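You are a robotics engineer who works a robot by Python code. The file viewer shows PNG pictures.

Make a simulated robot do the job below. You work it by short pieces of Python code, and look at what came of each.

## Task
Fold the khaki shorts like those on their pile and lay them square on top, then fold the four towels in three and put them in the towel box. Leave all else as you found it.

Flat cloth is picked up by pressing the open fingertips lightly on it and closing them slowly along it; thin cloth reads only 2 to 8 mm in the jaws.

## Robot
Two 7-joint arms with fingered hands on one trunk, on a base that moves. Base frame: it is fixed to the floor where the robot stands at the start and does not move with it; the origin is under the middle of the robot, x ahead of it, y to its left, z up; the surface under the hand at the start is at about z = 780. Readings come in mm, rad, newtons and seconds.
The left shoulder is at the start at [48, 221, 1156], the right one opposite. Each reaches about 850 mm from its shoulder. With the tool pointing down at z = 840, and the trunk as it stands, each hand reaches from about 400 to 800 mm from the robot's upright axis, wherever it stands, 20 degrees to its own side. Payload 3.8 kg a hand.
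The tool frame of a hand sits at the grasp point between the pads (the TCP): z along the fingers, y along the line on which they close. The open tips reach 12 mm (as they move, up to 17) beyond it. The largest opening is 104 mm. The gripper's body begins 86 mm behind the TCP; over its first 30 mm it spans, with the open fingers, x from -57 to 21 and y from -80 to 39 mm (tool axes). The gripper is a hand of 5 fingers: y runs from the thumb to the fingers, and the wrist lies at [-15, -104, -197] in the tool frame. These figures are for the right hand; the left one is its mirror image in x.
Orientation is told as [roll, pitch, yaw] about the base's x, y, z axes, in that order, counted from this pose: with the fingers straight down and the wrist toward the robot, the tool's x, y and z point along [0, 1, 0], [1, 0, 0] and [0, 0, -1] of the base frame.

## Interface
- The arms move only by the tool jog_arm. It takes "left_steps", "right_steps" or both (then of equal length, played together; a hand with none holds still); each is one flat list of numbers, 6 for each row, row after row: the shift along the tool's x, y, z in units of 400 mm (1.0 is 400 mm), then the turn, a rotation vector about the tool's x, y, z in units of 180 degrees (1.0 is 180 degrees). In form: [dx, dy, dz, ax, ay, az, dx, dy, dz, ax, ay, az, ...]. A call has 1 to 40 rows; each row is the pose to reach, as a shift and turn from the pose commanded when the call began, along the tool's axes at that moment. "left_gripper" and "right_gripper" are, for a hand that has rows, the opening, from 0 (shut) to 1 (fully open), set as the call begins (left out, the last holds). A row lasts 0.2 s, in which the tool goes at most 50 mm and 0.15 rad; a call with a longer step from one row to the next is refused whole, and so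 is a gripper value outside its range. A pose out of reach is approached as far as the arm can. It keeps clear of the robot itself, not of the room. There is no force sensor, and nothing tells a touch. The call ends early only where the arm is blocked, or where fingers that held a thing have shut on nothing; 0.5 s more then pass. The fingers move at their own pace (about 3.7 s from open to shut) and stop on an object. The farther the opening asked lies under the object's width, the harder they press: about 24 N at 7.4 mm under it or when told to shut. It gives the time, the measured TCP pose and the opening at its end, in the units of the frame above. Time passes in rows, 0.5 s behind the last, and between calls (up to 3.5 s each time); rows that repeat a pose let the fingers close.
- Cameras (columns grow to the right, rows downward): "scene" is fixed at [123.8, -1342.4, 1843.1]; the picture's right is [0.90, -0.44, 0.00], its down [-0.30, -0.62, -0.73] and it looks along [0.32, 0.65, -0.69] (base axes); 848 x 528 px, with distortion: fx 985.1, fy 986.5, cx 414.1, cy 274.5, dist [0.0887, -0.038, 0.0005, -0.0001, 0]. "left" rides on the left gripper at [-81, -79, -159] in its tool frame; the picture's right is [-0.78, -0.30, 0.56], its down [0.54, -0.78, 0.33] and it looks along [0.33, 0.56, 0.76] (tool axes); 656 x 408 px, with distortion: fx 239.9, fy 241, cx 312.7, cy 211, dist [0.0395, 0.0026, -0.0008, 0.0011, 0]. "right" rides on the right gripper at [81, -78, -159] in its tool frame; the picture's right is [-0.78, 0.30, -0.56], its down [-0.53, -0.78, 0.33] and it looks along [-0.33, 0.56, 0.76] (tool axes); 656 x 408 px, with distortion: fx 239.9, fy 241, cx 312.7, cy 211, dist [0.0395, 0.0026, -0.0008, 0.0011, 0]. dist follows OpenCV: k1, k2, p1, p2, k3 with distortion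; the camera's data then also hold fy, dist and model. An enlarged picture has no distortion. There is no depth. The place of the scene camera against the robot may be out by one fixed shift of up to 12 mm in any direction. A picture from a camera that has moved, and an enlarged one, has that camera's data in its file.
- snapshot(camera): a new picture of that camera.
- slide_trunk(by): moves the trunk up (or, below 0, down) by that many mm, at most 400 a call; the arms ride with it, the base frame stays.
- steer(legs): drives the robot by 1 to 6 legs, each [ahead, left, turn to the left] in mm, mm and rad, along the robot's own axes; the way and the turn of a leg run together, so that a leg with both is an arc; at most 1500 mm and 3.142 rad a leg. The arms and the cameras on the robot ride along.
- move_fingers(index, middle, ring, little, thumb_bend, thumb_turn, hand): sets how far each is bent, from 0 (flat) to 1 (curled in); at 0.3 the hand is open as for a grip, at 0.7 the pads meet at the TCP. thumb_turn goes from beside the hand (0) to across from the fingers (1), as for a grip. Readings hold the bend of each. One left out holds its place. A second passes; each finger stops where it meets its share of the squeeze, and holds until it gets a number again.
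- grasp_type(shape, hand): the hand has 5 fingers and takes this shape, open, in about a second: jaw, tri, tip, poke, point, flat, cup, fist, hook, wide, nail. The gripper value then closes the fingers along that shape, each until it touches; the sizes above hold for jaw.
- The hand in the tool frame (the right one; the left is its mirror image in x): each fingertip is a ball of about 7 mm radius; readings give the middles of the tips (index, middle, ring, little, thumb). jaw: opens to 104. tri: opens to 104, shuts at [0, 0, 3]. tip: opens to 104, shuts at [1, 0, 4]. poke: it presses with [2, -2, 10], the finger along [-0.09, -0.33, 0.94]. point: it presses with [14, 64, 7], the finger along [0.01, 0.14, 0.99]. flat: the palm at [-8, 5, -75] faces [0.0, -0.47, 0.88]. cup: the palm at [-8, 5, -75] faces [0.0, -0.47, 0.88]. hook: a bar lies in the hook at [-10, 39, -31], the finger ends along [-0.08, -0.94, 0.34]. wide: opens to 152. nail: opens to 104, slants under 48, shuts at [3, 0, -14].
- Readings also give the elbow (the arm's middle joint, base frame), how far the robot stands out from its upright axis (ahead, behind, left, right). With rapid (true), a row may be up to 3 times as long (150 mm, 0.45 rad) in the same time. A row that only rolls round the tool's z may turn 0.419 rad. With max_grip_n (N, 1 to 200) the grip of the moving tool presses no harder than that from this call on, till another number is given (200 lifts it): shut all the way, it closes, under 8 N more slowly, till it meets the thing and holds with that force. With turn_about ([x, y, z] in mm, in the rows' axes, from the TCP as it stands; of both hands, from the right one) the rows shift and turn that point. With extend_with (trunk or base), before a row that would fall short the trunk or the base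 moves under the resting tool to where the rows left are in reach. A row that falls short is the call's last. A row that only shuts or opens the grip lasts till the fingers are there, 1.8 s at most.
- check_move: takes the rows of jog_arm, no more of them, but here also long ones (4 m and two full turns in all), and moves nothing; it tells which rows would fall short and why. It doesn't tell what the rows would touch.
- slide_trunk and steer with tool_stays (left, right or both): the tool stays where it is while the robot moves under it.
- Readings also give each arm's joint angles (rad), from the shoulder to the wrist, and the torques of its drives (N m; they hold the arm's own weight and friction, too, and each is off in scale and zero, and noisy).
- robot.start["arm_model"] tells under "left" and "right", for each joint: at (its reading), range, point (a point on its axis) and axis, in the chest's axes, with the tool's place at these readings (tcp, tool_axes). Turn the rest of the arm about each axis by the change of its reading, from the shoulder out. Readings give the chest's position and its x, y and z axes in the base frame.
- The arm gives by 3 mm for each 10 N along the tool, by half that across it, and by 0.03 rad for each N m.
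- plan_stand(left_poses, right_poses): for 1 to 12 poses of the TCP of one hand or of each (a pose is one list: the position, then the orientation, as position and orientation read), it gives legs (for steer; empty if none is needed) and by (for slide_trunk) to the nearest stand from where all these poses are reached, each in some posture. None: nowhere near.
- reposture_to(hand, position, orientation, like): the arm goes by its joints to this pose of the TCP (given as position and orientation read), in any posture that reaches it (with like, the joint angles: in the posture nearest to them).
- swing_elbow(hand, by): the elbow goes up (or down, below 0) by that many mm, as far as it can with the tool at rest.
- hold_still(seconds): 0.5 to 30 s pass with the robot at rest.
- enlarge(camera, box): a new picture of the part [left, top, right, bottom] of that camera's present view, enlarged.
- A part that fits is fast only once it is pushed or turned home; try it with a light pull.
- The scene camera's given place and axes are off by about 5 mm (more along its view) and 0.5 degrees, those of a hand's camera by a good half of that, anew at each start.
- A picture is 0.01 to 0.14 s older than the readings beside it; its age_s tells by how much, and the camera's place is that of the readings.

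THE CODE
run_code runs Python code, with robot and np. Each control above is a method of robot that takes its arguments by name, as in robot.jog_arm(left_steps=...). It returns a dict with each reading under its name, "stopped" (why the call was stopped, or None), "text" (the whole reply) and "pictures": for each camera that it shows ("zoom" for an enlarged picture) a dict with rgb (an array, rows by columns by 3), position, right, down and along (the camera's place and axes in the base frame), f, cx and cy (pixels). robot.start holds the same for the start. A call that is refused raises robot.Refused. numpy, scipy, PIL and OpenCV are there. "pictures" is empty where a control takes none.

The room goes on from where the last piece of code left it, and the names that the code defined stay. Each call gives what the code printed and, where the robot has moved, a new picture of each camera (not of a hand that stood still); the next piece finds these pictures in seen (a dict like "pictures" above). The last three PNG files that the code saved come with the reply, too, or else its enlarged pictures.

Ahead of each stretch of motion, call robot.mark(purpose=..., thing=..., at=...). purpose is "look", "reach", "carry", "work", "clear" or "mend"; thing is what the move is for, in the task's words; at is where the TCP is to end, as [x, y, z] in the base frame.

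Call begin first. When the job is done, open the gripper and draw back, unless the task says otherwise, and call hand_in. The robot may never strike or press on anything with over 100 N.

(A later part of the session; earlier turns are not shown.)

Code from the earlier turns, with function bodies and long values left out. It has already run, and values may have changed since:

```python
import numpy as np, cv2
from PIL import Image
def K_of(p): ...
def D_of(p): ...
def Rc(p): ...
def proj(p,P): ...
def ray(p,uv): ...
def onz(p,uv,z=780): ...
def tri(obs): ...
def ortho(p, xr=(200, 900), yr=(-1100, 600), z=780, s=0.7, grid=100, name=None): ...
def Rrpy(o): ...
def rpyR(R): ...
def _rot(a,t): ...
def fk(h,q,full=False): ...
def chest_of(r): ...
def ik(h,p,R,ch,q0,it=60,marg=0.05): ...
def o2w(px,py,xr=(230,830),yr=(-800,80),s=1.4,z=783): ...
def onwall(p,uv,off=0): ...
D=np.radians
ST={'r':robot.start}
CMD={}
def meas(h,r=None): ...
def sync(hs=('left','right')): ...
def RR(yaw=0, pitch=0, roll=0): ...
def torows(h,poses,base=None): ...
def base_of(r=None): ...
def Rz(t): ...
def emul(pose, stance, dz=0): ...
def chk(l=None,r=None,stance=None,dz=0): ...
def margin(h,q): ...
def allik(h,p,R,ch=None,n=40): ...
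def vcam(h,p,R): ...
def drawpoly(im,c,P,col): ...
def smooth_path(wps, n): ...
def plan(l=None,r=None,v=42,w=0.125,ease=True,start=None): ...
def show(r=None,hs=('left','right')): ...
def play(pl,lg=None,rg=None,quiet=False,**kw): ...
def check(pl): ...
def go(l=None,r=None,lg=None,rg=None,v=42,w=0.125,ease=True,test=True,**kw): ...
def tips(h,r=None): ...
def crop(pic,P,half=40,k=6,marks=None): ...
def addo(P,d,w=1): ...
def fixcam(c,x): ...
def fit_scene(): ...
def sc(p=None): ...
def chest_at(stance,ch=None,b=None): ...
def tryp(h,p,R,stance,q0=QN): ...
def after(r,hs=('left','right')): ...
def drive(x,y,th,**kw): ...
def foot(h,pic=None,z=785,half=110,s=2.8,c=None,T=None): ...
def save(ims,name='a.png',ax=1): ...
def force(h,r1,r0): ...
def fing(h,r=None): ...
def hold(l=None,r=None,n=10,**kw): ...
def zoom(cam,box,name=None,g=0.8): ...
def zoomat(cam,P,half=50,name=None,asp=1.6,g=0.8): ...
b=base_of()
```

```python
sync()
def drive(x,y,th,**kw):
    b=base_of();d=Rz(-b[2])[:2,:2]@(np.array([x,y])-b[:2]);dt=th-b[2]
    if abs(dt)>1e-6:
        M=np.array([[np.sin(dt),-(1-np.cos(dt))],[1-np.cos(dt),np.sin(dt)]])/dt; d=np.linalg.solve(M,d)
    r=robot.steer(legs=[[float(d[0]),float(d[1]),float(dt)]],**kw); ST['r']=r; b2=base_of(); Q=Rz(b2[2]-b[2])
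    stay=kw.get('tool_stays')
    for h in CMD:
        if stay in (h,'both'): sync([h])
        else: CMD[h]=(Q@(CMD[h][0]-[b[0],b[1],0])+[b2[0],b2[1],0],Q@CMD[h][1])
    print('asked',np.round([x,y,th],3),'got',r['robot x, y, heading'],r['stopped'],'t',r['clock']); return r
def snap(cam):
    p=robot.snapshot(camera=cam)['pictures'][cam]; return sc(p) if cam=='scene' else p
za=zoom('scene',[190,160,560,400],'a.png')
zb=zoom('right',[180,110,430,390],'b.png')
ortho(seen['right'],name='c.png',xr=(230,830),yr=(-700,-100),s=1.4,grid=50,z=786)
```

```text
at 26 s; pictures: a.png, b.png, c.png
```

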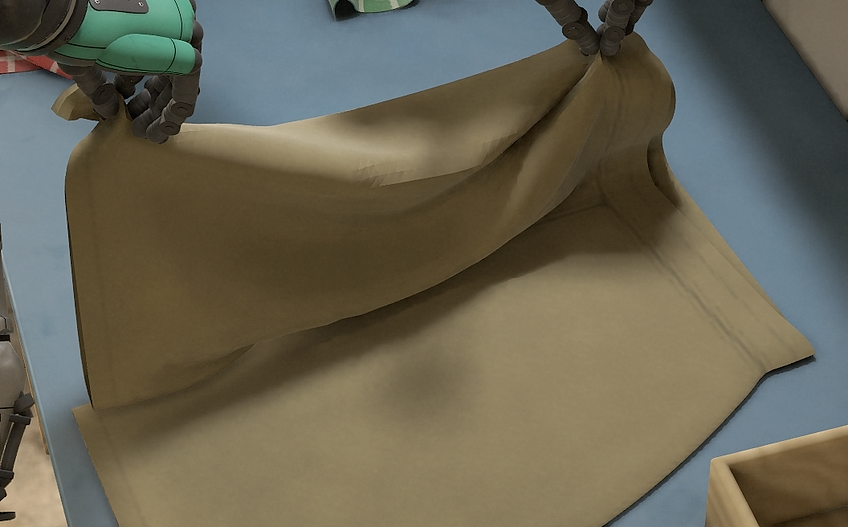

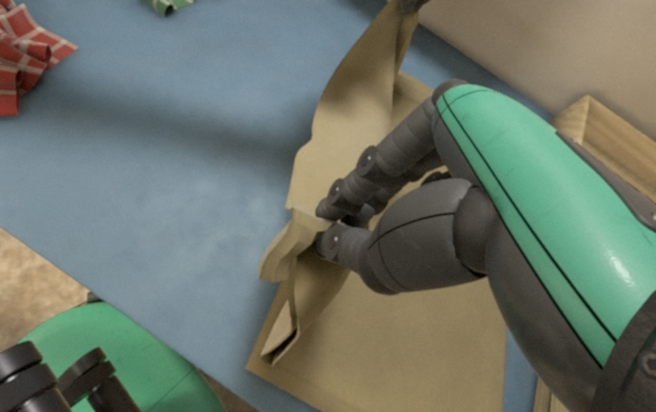

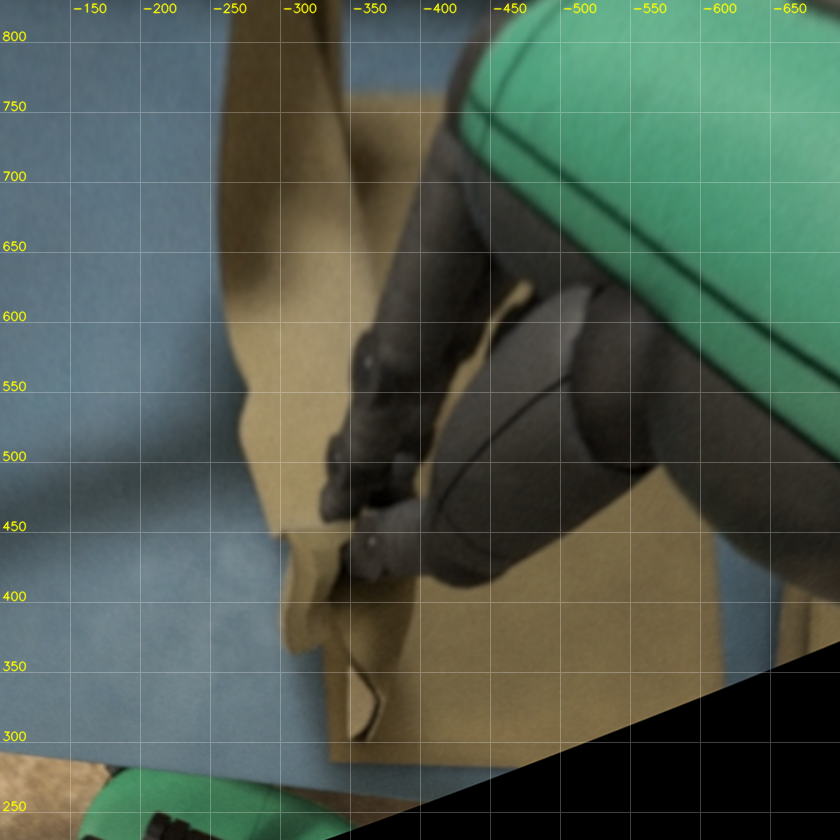

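```python
robot.mark(purpose='work',thing='khaki shorts, lay left leg on right',at=[716,-474,808])
r=go(l=[([712,-388,884],RR(-30,-12,3)),([716,-450,832],RR(-34,-15,7)),([717,-474,809],RR(-35,-16,10))],
     r=[([346,-420,952],RR(3,0,24)),([332,-522,864],RR(0,0,32)),([326,-577,809],RR(-2,0,36))],v=30)
ortho(snap('scene'),name='a.png',xr=(230,830),yr=(-800,-150),s=1.4,grid=50,z=790)
```

```text
Traceback (most recent call last):
  File "code30", line 3, in <module>
    r=go(l=[([712,-388,884],RR(-30,-12,3)),([716,-450,832],RR(-34,-15,7)),([717,-474,809],RR(-35,-16,10))],
  File "code11", line 56, in go
    if 'every row is in reach' not in rr['text']: raise RuntimeError(rr['text'])
                                                  ^^^^^^^^^^^^^^^^^^^^^^^^^^^^^^
RuntimeError: right hand would fall short: row 3 (row 3: joint 4 at its end (1 is at the shoulder); short by 28.0 mm and 0.035 rad; another posture of the arm reaches the last pose; with extend_with the robot looks for a place from which the rows are in reach)
left fingertips at the last pose, as now bent (base frame): [[713.0, -479.0, 805.0], [719.0, -466.0, 807.0], [731.0, -452.0, 813.0], [737.0, -440.0, 828.0], [705.0, -468.0, 803.0]]
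right fingertips at the last pose, as now bent (base frame): [[327.0, -571.0, 810.0], [328.0, -584.0, 800.0], [323.0, -599.0, 794.0], [325.0, -620.0, 795.0], [313.0, -576.0, 806.0]]
at 26 s; pictures: scene
```

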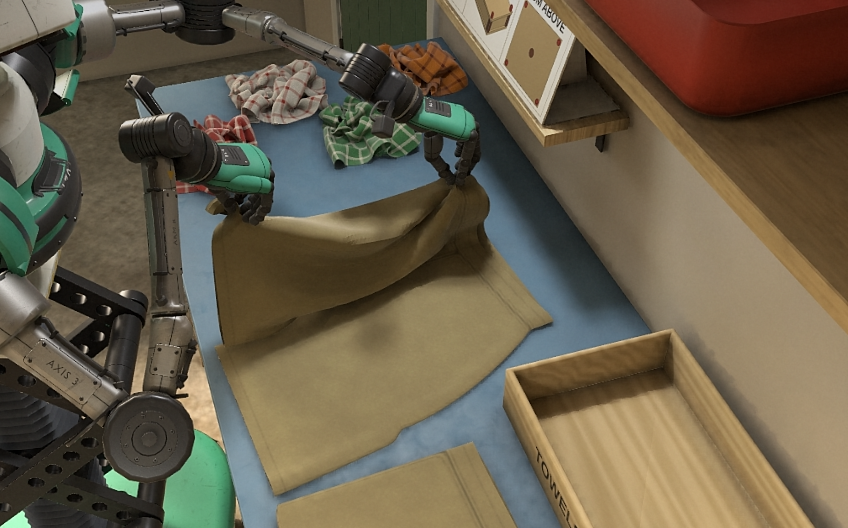

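```python
r=go(l=[([712,-388,884],RR(-30,-12,5)),([716,-450,832],RR(-34,-16,12)),([717,-474,809],RR(-35,-18,16))],
     r=[([348,-420,952],RR(8,12,22)),([333,-522,864],RR(5,8,25)),([326,-577,812],RR(0,3,25))],v=30)
ortho(snap('scene'),name='a.png',xr=(230,830),yr=(-800,-150),s=1.4,grid=50,z=790)
```

```text
left [ 713.6 -476.8  809.2] [ 15.9 -17.8 -35.1] err [-3.4 -2.8  0.2] w 0.0 q [ 1.32  0.03 -1.52  0.82  0.26 -0.83  1.03] elb [ 416. -134. 1046.]
right [ 326.4 -577.7  813.5] [24.8  2.6 -0.4] err [ 0.4 -0.7  1.5] w 0.0 q [-0.17  0.92  0.1   2.07  1.32 -1.06  0.04] elb [ -98. -638.  980.]
t 28.7 base [48.9, -207.0, -0.37] chest [52.8, -208.6, 1160.2] stopped None
at 29 s; pictures: scene, right, left, a.png
```

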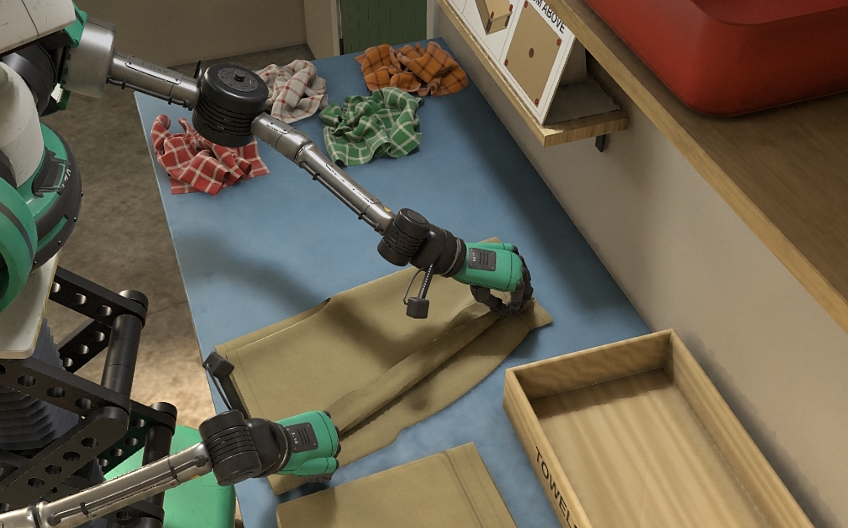

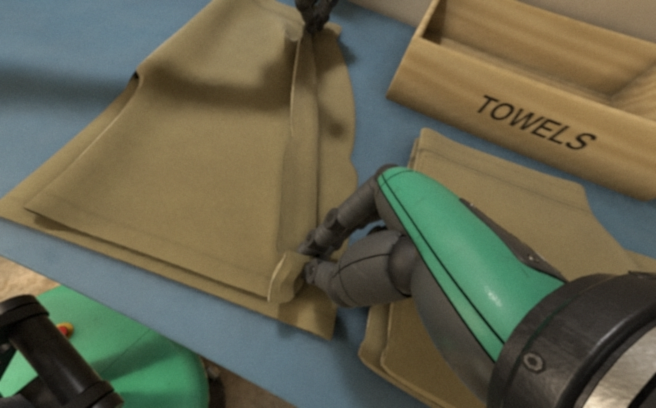

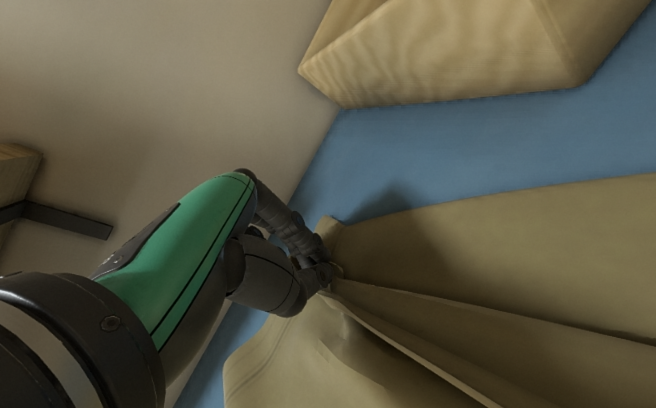

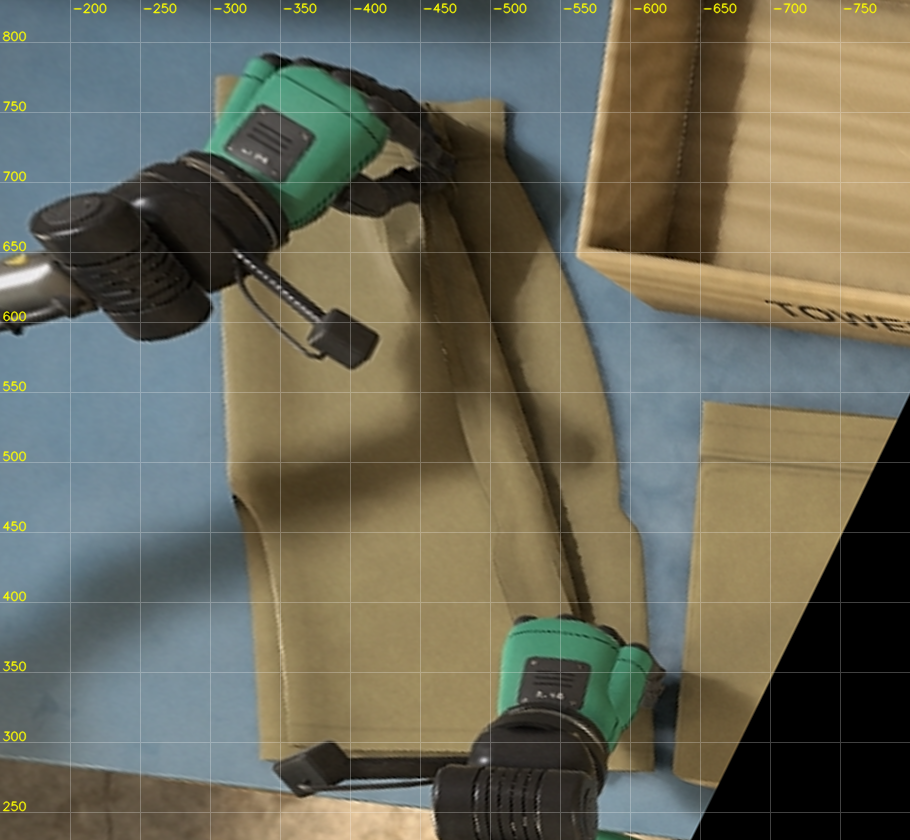

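```python
za=zoom('scene',[280,260,580,480],'a.png')
zb=zoom('right',[200,0,420,340],'b.png')
zc=zoom('left',[200,180,656,408],'c.png')
```

```text
at 29 s; pictures: a.png, b.png, c.png
```

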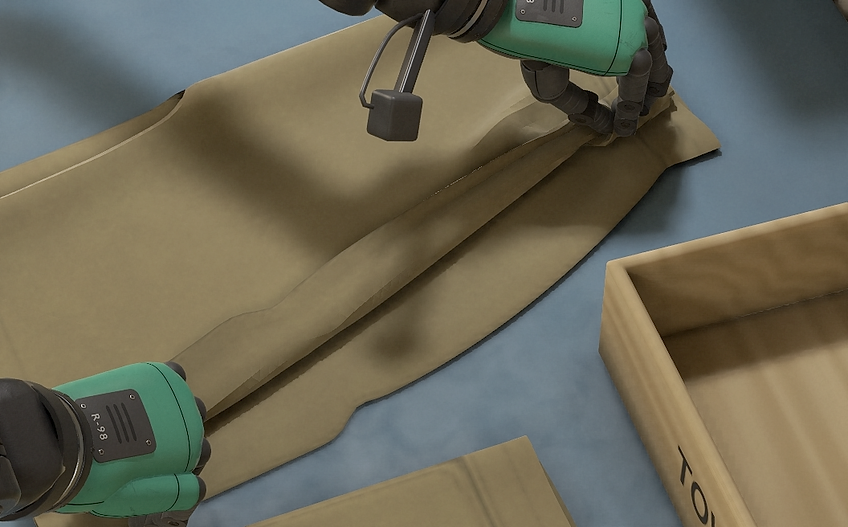

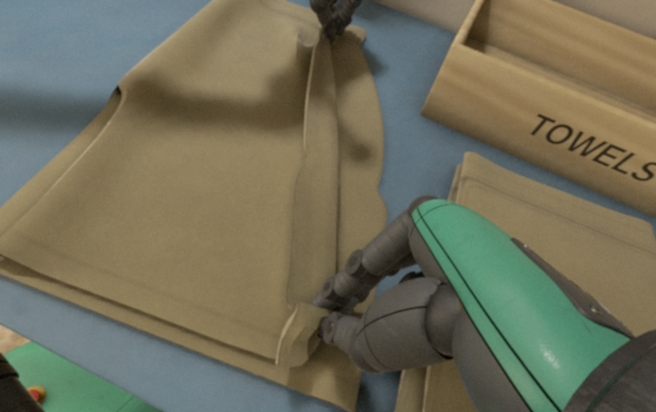

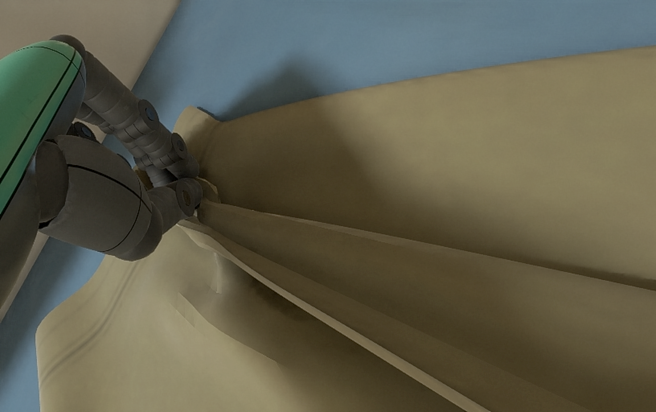

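```python
robot.mark(purpose='clear',thing='khaki shorts',at=[660,-480,880])
r=hold(l=([714,-478,812],RR(-35,-18,16)),r=([328,-582,815],RR(0,3,25)),n=5,lg=0.42,rg=0.42,quiet=True)
r=go(l=[([708,-490,850],RR(-35,-22,12)),([640,-440,900],RR(-30,-10,0))],r=[([332,-600,850],RR(0,3,22)),([370,-630,900],RR(0,0,5))],v=30)
ortho(snap('scene'),name='a.png',xr=(230,830),yr=(-800,-150),s=1.4,grid=50,z=790)
```

```text
left [ 639.4 -440.8  900.2] [ -0.1  -9.7 -29.8] err [-0.6 -0.8  0.2] w 44.1 q [ 1.38  0.38 -1.36  1.46  0.58 -1.14  1.03] elb [ 450.  -40. 1070.]
right [ 368.9 -630.9  901.5] [ 4.7  0.  -0.6] err [-1.1 -0.9  1.5] w 44.1 q [ 0.15  1.11 -0.    2.15  1.14 -1.18  0.2 ] elb [ -57. -684. 1025.]
t 32.2 base [48.9, -206.9, -0.37] chest [53.0, -208.8, 1160.0] stopped None
at 32 s; pictures: scene, right, left, a.png
```

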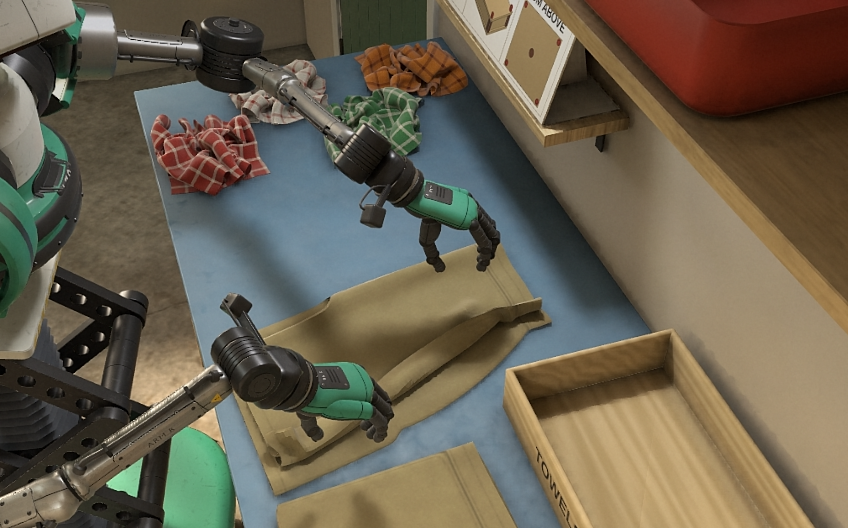

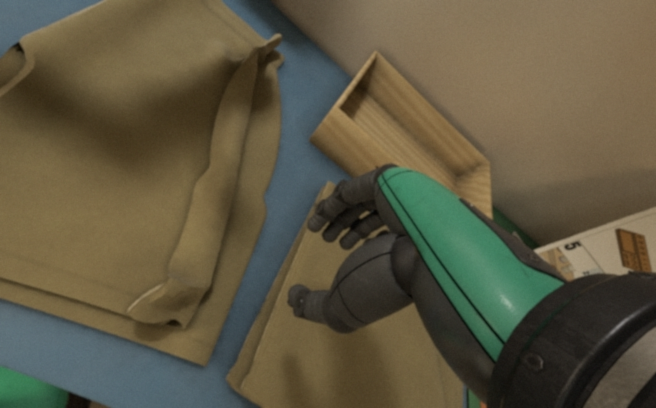

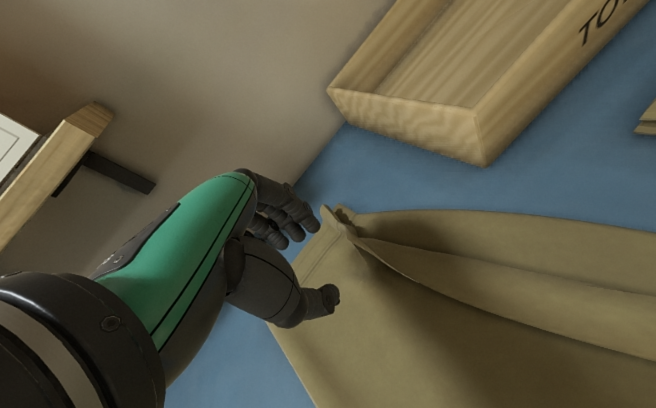

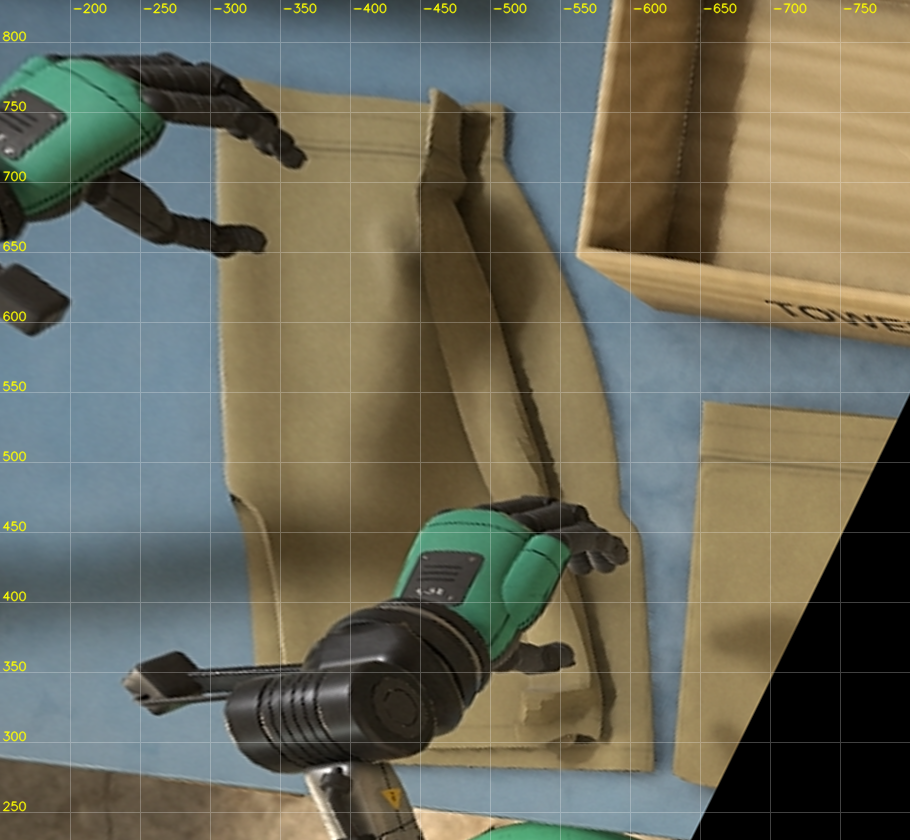

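```python
za=zoom('scene',[240,270,580,500],'a.png')
zb=zoom('right',[90,20,330,370],'b.png')
zc=zoom('left',[290,180,656,408],'c.png')
Image.fromarray(zb['g']).resize((zb['g'].shape[1]*2,zb['g'].shape[0]*2),Image.BICUBIC).save('b.png')
```

```text
at 32 s; pictures: a.png, c.png, b.png
```

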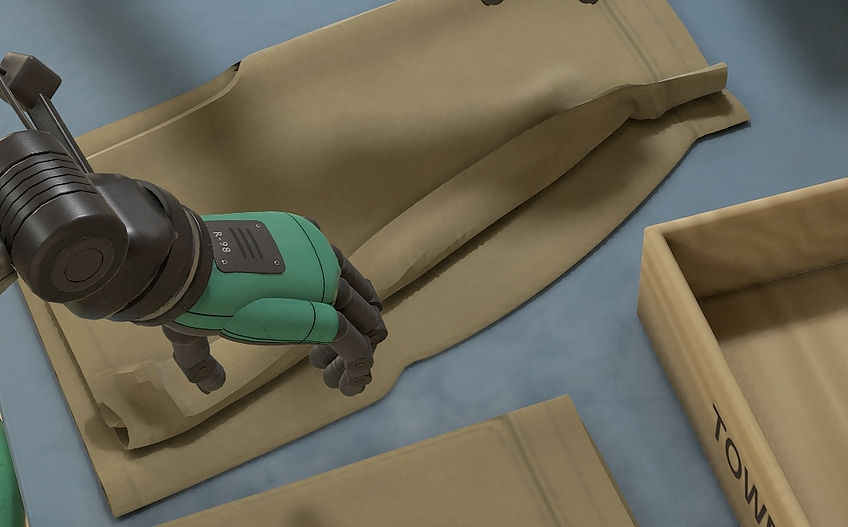

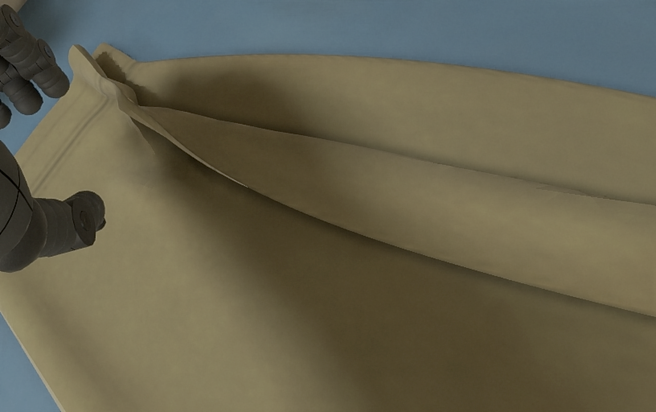

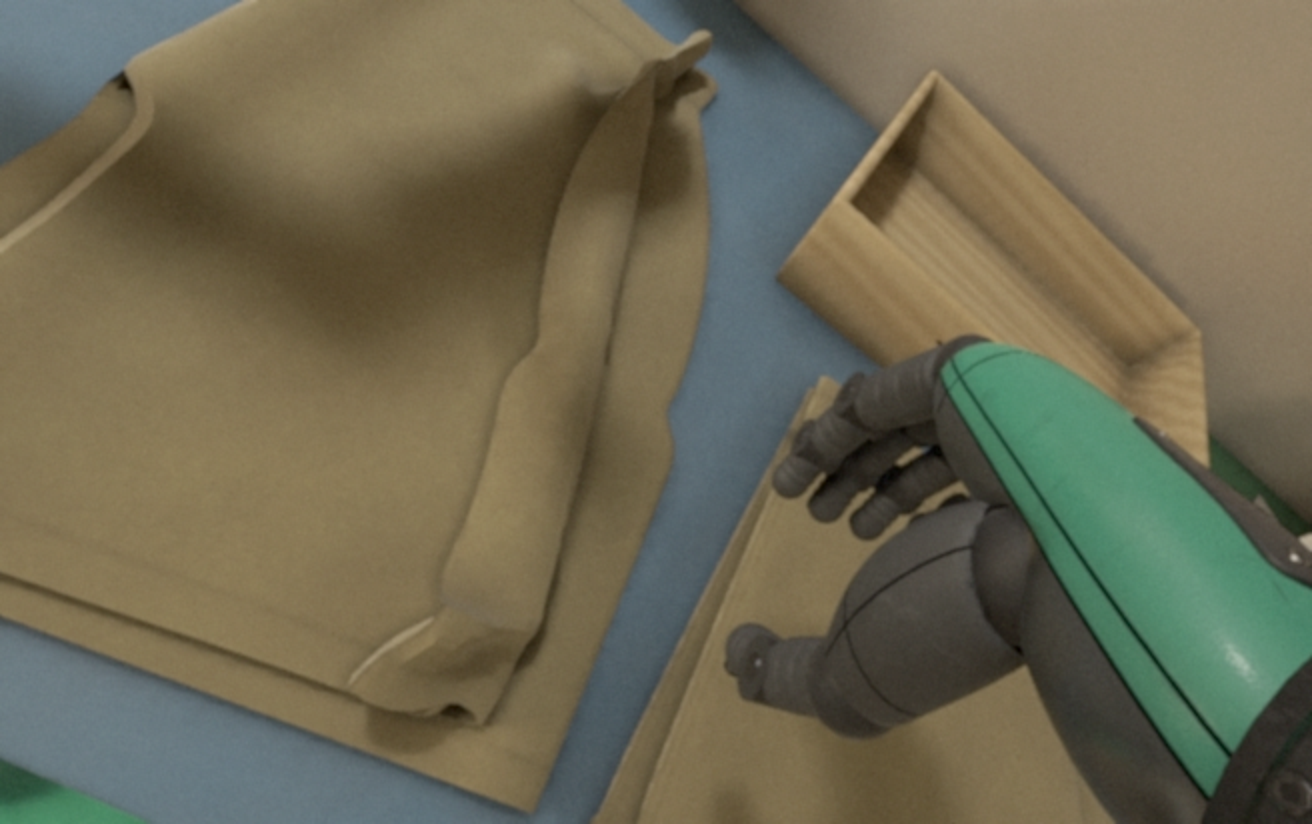

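```python
zas=sc(za)
print('hem corner',tri([(zas,[99,404]),(zb,[352/2,683/2])]))
print('waist corner',tri([(zas,[724,63]),(zb,[703/2,31/2]),(zc,[75,46])]))
print('crotch top',tri([(zas,[240,61]),(zb,[126/2,72/2])]))
print('lower hem corner',tri([(zas,[114,516]),(zb,[532/2,812/2])]))
print('fold hem end',tri([(zas,[131,449]),(zb,[482/2,725/2])]))
# edge curve: match right-camera edge to scene-camera edge
eS=np.array([[340,262],[380,230],[430,198],[480,163],[530,132],[580,106],[625,88]],float)
eSd=np.concatenate([np.linspace(eS[i],eS[i+1],20) for i in range(len(eS)-1)])
for u in ([540,310],[548,240],[570,170],[605,110]):
    best=min((tri([(zas,e),(zb,np.array(u)/2)]) for e in eSd),key=lambda t:t[1][0]);print(u,best[0].round(),np.round(best[1],1))
print(onz(zb,np.array([[535,345],[507,375],[480,480],[447,570]])/2,808).round())
```

```text
hem corner (array([ 297.58946763, -533.4378467 ,  780.92470432]), [1.7107079957226274, 1.710707995722708])
waist corner (array([ 747.21185067, -484.91815759,  821.63423479]), [0.7740289323283178, 6.828025349772344, 6.237352630517429])
crotch top (array([ 480.274945  , -309.38336784,  783.20999287]), [0.7605594299342702, 0.760559429934222])
lower hem corner (array([ 278.28735743, -614.97137158,  788.08811027]), [1.3274992669854917, 1.3274992669855863])
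fold hem end (array([ 300.12431856, -582.01880903,  795.40615566]), [2.4111488259002285, 2.4111488259002085])
[540, 310] [ 474. -507.  798.] [0.2 0.2]
[548, 240] [ 524. -485.  790.] [0.3 0.3]
[570, 170] [ 578. -470.  791.] [0.2 0.2]
[605, 110] [ 635. -462.  797.] [0.2 0.2]
[[ 449. -517.  808.]
 [ 427. -515.  808.]
 [ 378. -532.  808.]
 [ 341. -541.  808.]]
at 32 s; pictures: none, as the robot has not moved
```

```python
def dens(e,n=25):
    e=np.array(e,float);return np.concatenate([np.linspace(e[i],e[i+1],n) for i in range(len(e)-1)])
eL=dens([[140,115],[200,155],[250,186],[350,228],[450,262],[550,292],[656,318]])
for u in ([540,310],[548,240],[570,170],[605,110]):
    best=min((tri([(zc,e),(zb,np.array(u)/2)]) for e in eL),key=lambda t:t[1][0]);print('R',u,best[0].round(),np.round(best[1],1))
for u in eS[:-1]:
    best=min((tri([(zc,e),(zas,u)]) for e in eL),key=lambda t:t[1][0]);print('S',u,best[0].round(),np.round(best[1],1))
ortho(seen['right'],name='a.png',xr=(230,830),yr=(-700,-280),s=1.6,grid=50,z=803)
```

```text
R [540, 310] [ 478. -508.  795.] [1.9 1.9]
R [548, 240] [ 483. -500.  838.] [0.9 0.9]
R [570, 170] [ 534. -484.  834.] [0. 0.]
R [605, 110] [ 600. -472.  824.] [0.1 0.1]
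S [340. 262.] [ 472. -508.  791.] [6.4 6.4]
S [380. 230.] [ 495. -501.  802.] [0. 0.]
S [430. 198.] [ 535. -489.  799.] [0.1 0.1]
S [480. 163.] [ 574. -479.  803.] [0.4 0.4]
S [530. 132.] [ 613. -473.  808.] [0.1 0.1]
S [580. 106.] [ 649. -473.  815.] [0. 0.]
at 32 s; pictures: a.png
```

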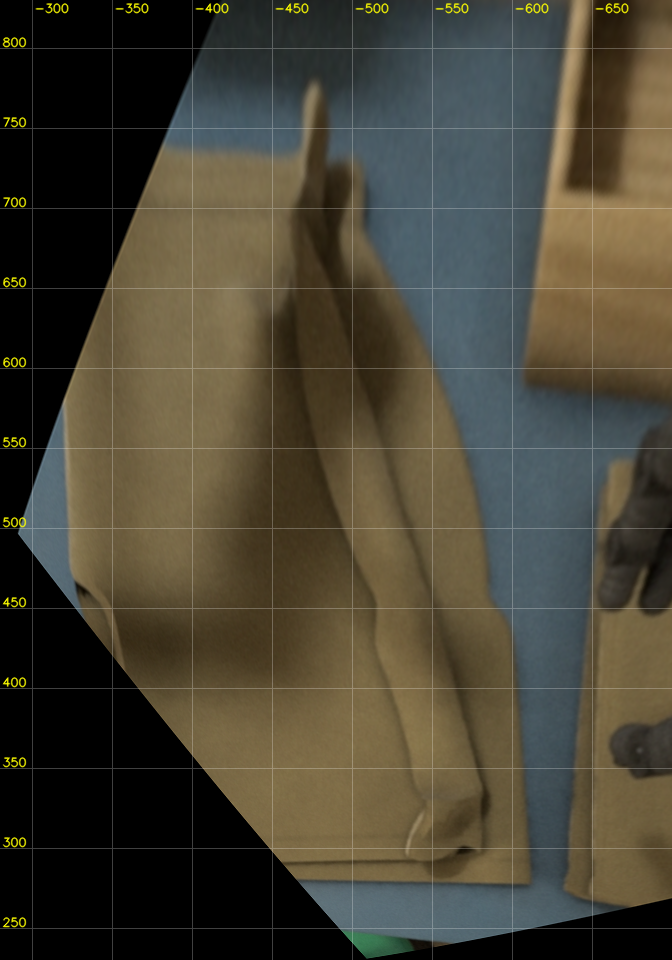

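```python
robot.mark(purpose='mend',thing='khaki shorts, turned-back side seam',at=[592,-432,805])
r=drive(5,-460,D(-5))
r=go(l=[([600,-440,850],RR(8)),([592,-432,818],RR(12)),([592,-432,805],RR(12))],r=[([410,-700,900],RR(10)),([390,-680,900],RR(12)),([390,-678,900],RR(12))],lg=0.95,rg=0.95,v=[35,20,8])
fing('left')
```

```text
asked [ 5.0e+00 -4.6e+02 -8.7e-02] got [-0.1, -460.8, -0.089] None t 34.8
left [ 595.6 -429.4  805.7] [-0.   0.3 12.2] err [3.6 2.6 0.7] w 95.2 q [ 1.22  0.48 -1.38  1.52  0.52 -1.38  1.4 ] elb [ 321. -156. 1034.]
right [ 395.8 -675.8  900.7] [-0.4  0.  11.7] err [5.8 2.2 0.7] w 94.8 q [ 0.33  0.98 -0.34  2.43  0.73 -1.41  0.59] elb [  69. -924.  993.]
t 36.8 base [-0.1, -460.7, -0.087] chest [9.1, -459.6, 1160.3] stopped None
  left w 95.2 bend [0.33, 0.32, 0.32, 0.33, 0.33, 0.98] tips [[-6, 56, 4], [11, 56, 4], [27, 57, 0], [44, 55, -18], [-1, -57, 2]]
at 37 s; pictures: scene, right, left
```

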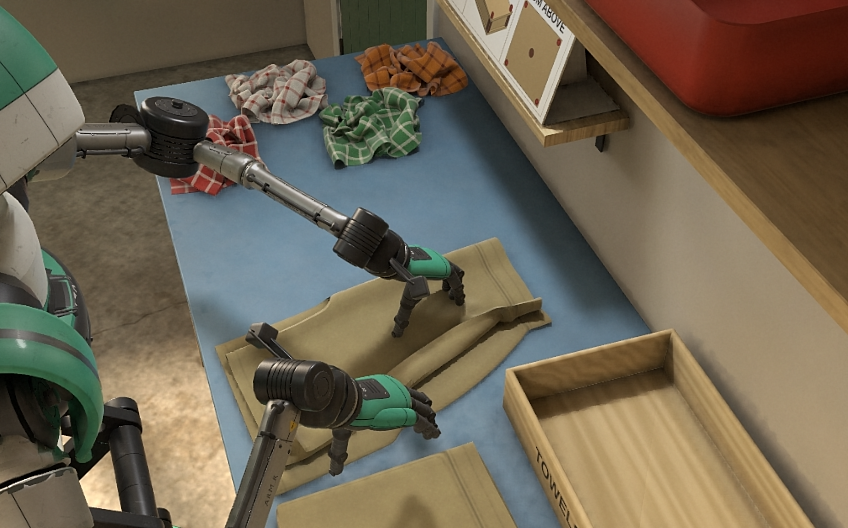

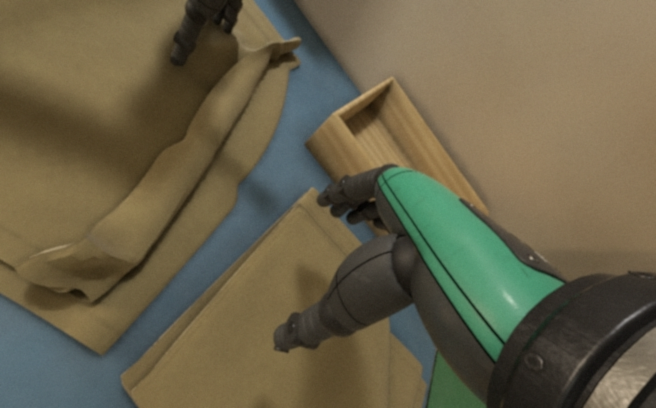

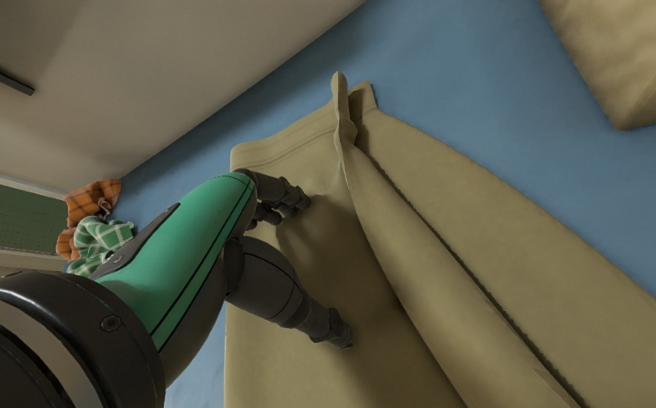

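```python
sync()
r=go(l=[([600,-460,803],RR(12)),([610,-505,804],RR(12)),([622,-556,803],RR(12))],v=12)
za=zoom('scene',[240,270,580,500],'a.png')
```

```text
left [ 622.2 -555.1  802.5] [ 0.2 -0.1 12.2] err [ 0.2  0.9 -0.5] w 95.2 q [ 1.28  0.01 -1.39  1.    0.48 -1.32  1.38] elb [ 334. -292. 1040.]
t 39.8 base [-0.1, -460.7, -0.087] chest [9.3, -459.6, 1160.0] stopped None
at 40 s; pictures: scene, left, a.png
```

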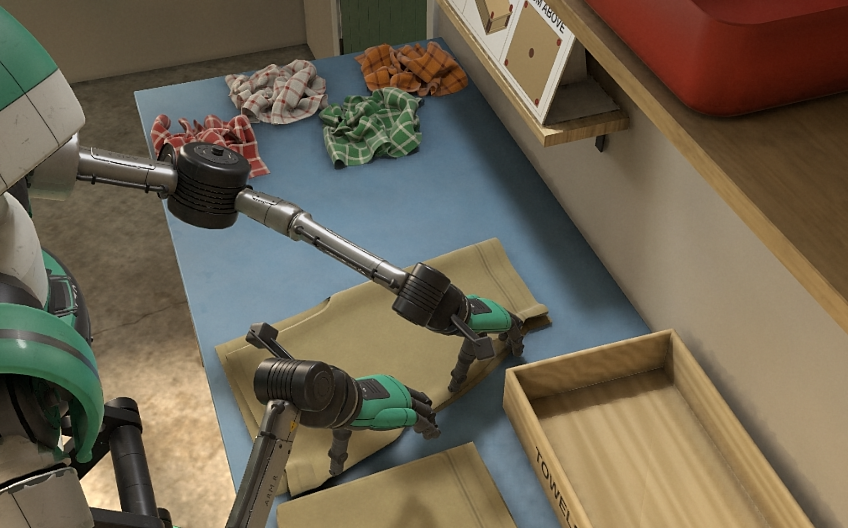

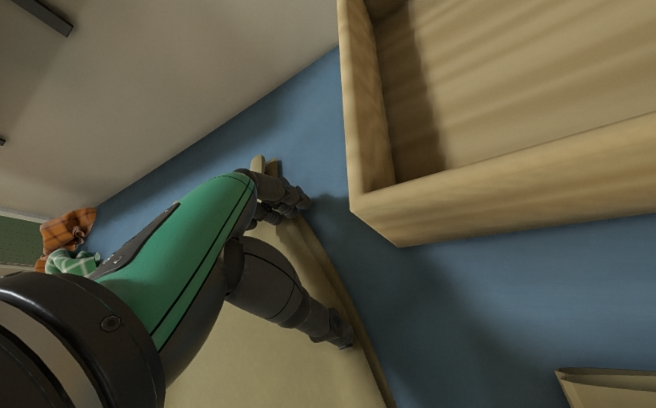

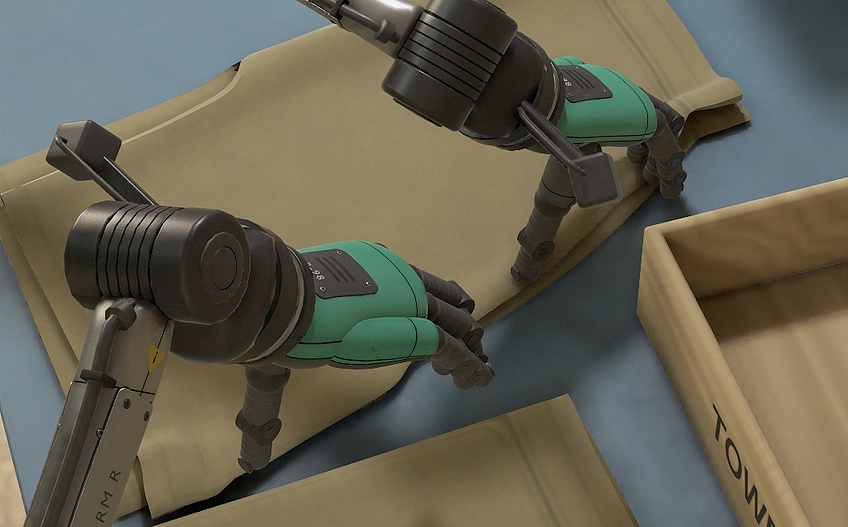

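```python
robot.mark(purpose='reach',thing='khaki shorts, both ends of the cross fold',at=[498,-350,802])
r=go(l=[([620,-556,845],RR(12)),([560,-430,880],RR(2)),([498,-345,860],RR(-3))],r=[([400,-672,900],RR(11)),([440,-640,895],RR(4)),([486,-590,865],RR(-3))],lg=0.6,rg=0.6,v=36)
ortho(snap('scene'),name='a.png',xr=(230,830),yr=(-800,-150),s=1.4,grid=50,z=790)
save([ortho(snap('left'),xr=(230,830),yr=(-680,-250),s=1.4,grid=50,z=790),ortho(snap('right'),xr=(230,830),yr=(-680,-250),s=1.4,grid=50,z=790)],'b.png')
```

```text
left [ 497.7 -344.8  859.9] [-0.  -0.2 -2.9] err [-0.3  0.2 -0.1] w 64.4 q [ 1.17  0.99 -1.3   2.15  0.62 -1.32  1.23] elb [ 249.  -29. 1067.]
right [ 486.2 -589.4  865.8] [ 0.1  0.1 -3.2] err [0.2 0.6 0.8] w 62.4 q [ 0.67  0.5  -0.73  2.05  0.3  -1.6   0.81] elb [ 172. -820.  937.]
t 42.2 base [-0.1, -460.7, -0.089] chest [9.8, -459.2, 1159.3] stopped None
at 42 s; pictures: scene, right, left, a.png, b.png
```

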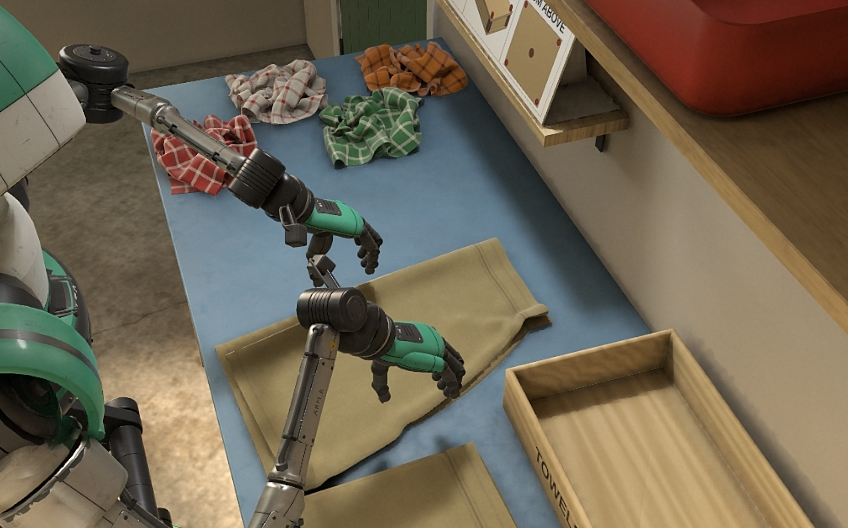

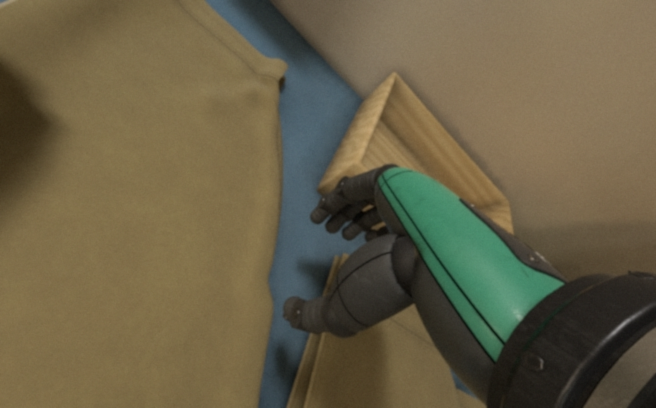

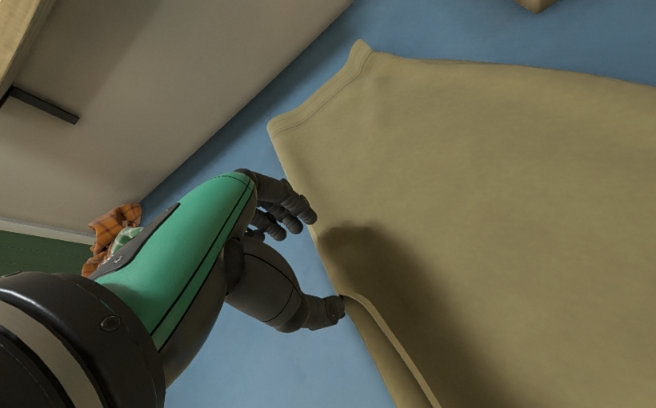

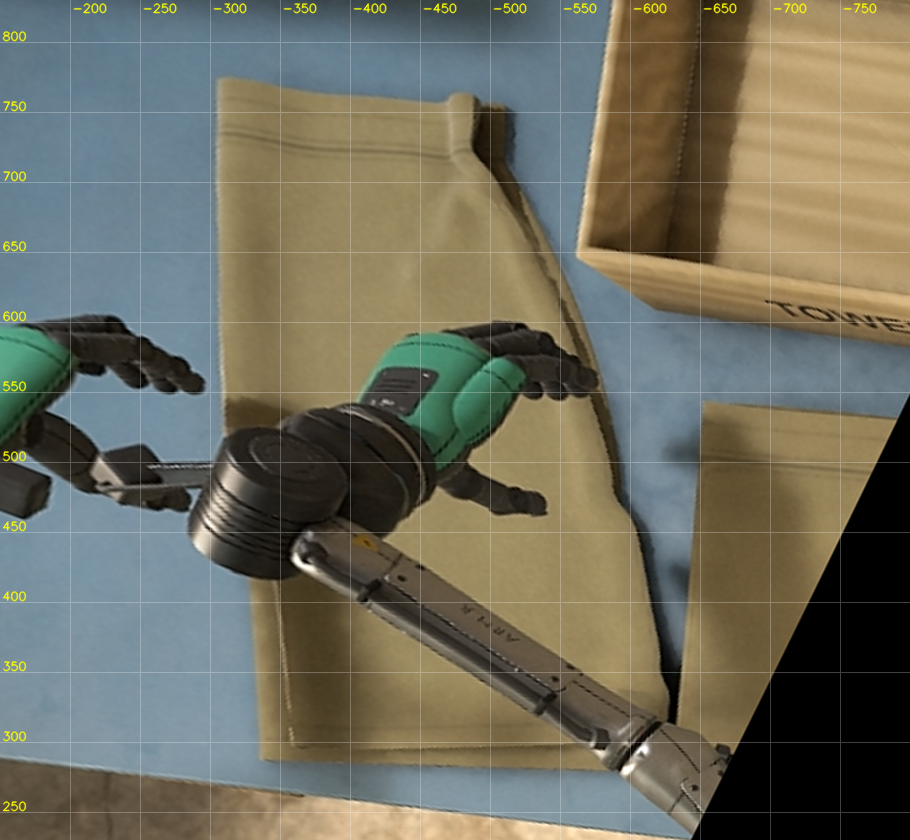

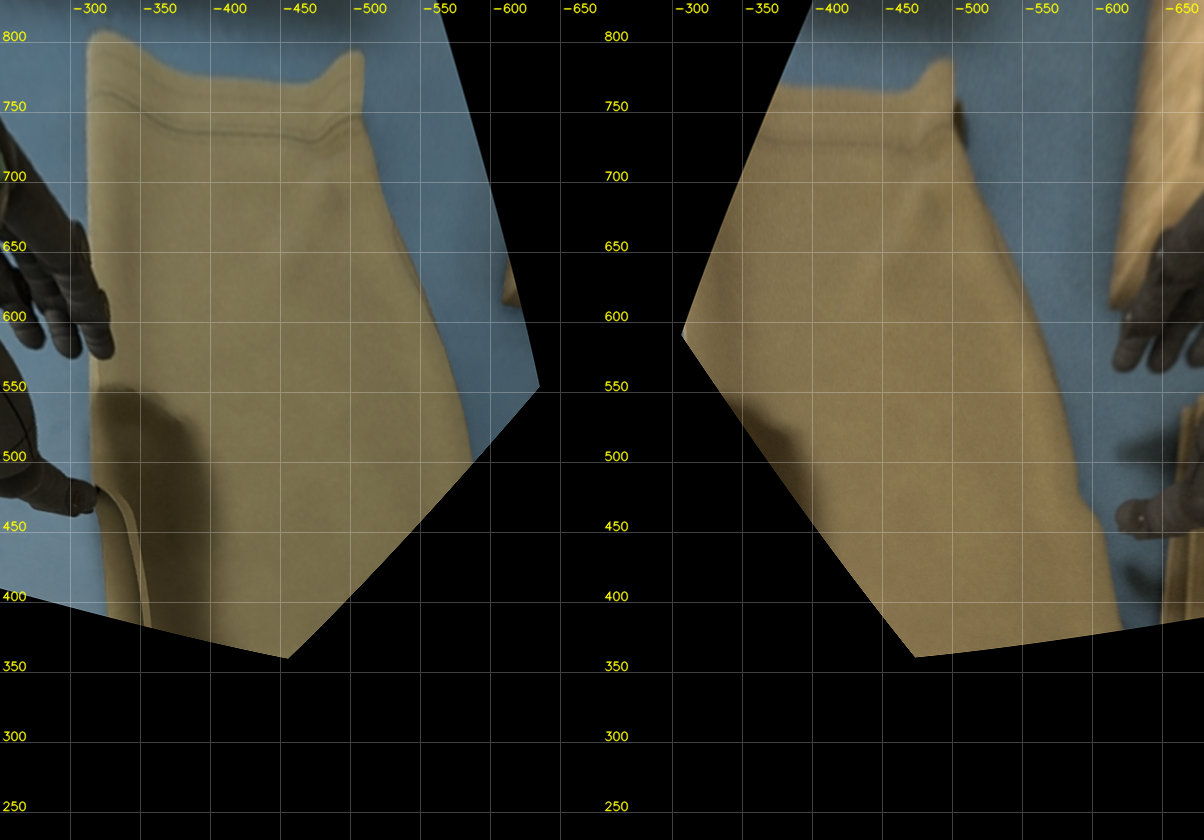

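```python
r0=ST['r']
RL=RR(-8,0,-6);RRt=RR(2,0,6)
r=go(l=[([498,-356,812],RL),([498,-356,795],RL)],r=[([487,-551,812],RRt),([487,-551,794],RRt)],v=[20,7],ease=False)
for h in ('left','right'): print(force(h,r,r0).round(1));fing(h)
save([foot('left',snap('left'),z=788),foot('right',snap('right'),z=788)])
```

```text
left [ 498.9 -356.2  798.8] [-5.8 -0.7 -8. ] err [ 0.9 -0.2  3.8] w 64.4 q [ 1.06  1.   -1.36  2.05  0.54 -1.04  1.22] elb [ 237.  -26. 1051.]
right [ 487.5 -550.4  797.1] [ 6.2 -0.3  2. ] err [0.5 0.6 3.1] w 62.4 q [ 0.56  0.47 -0.78  1.93  0.28 -1.32  0.79] elb [ 149. -809.  918.]
t 43.9 base [-0.1, -460.7, -0.087] chest [8.0, -459.5, 1159.8] stopped None
[ 3.3 -2.2  5.3]
  left w 64.4 bend [0.46, 0.47, 0.45, 0.46, 0.44, 0.99] tips [[-6, 38, 5], [11, 38, 4], [27, 40, 0], [43, 41, -12], [0, -40, 2]]
[ 1.9 -0.3  3.1]
  right w 62.4 bend [0.46, 0.46, 0.45, 0.46, 0.46, 1.0] tips [[6, 38, 4], [-11, 38, 4], [-28, 39, 0], [-43, 41, -12], [0, -40, 3]]
at 44 s; pictures: scene, right, left, a.png
```

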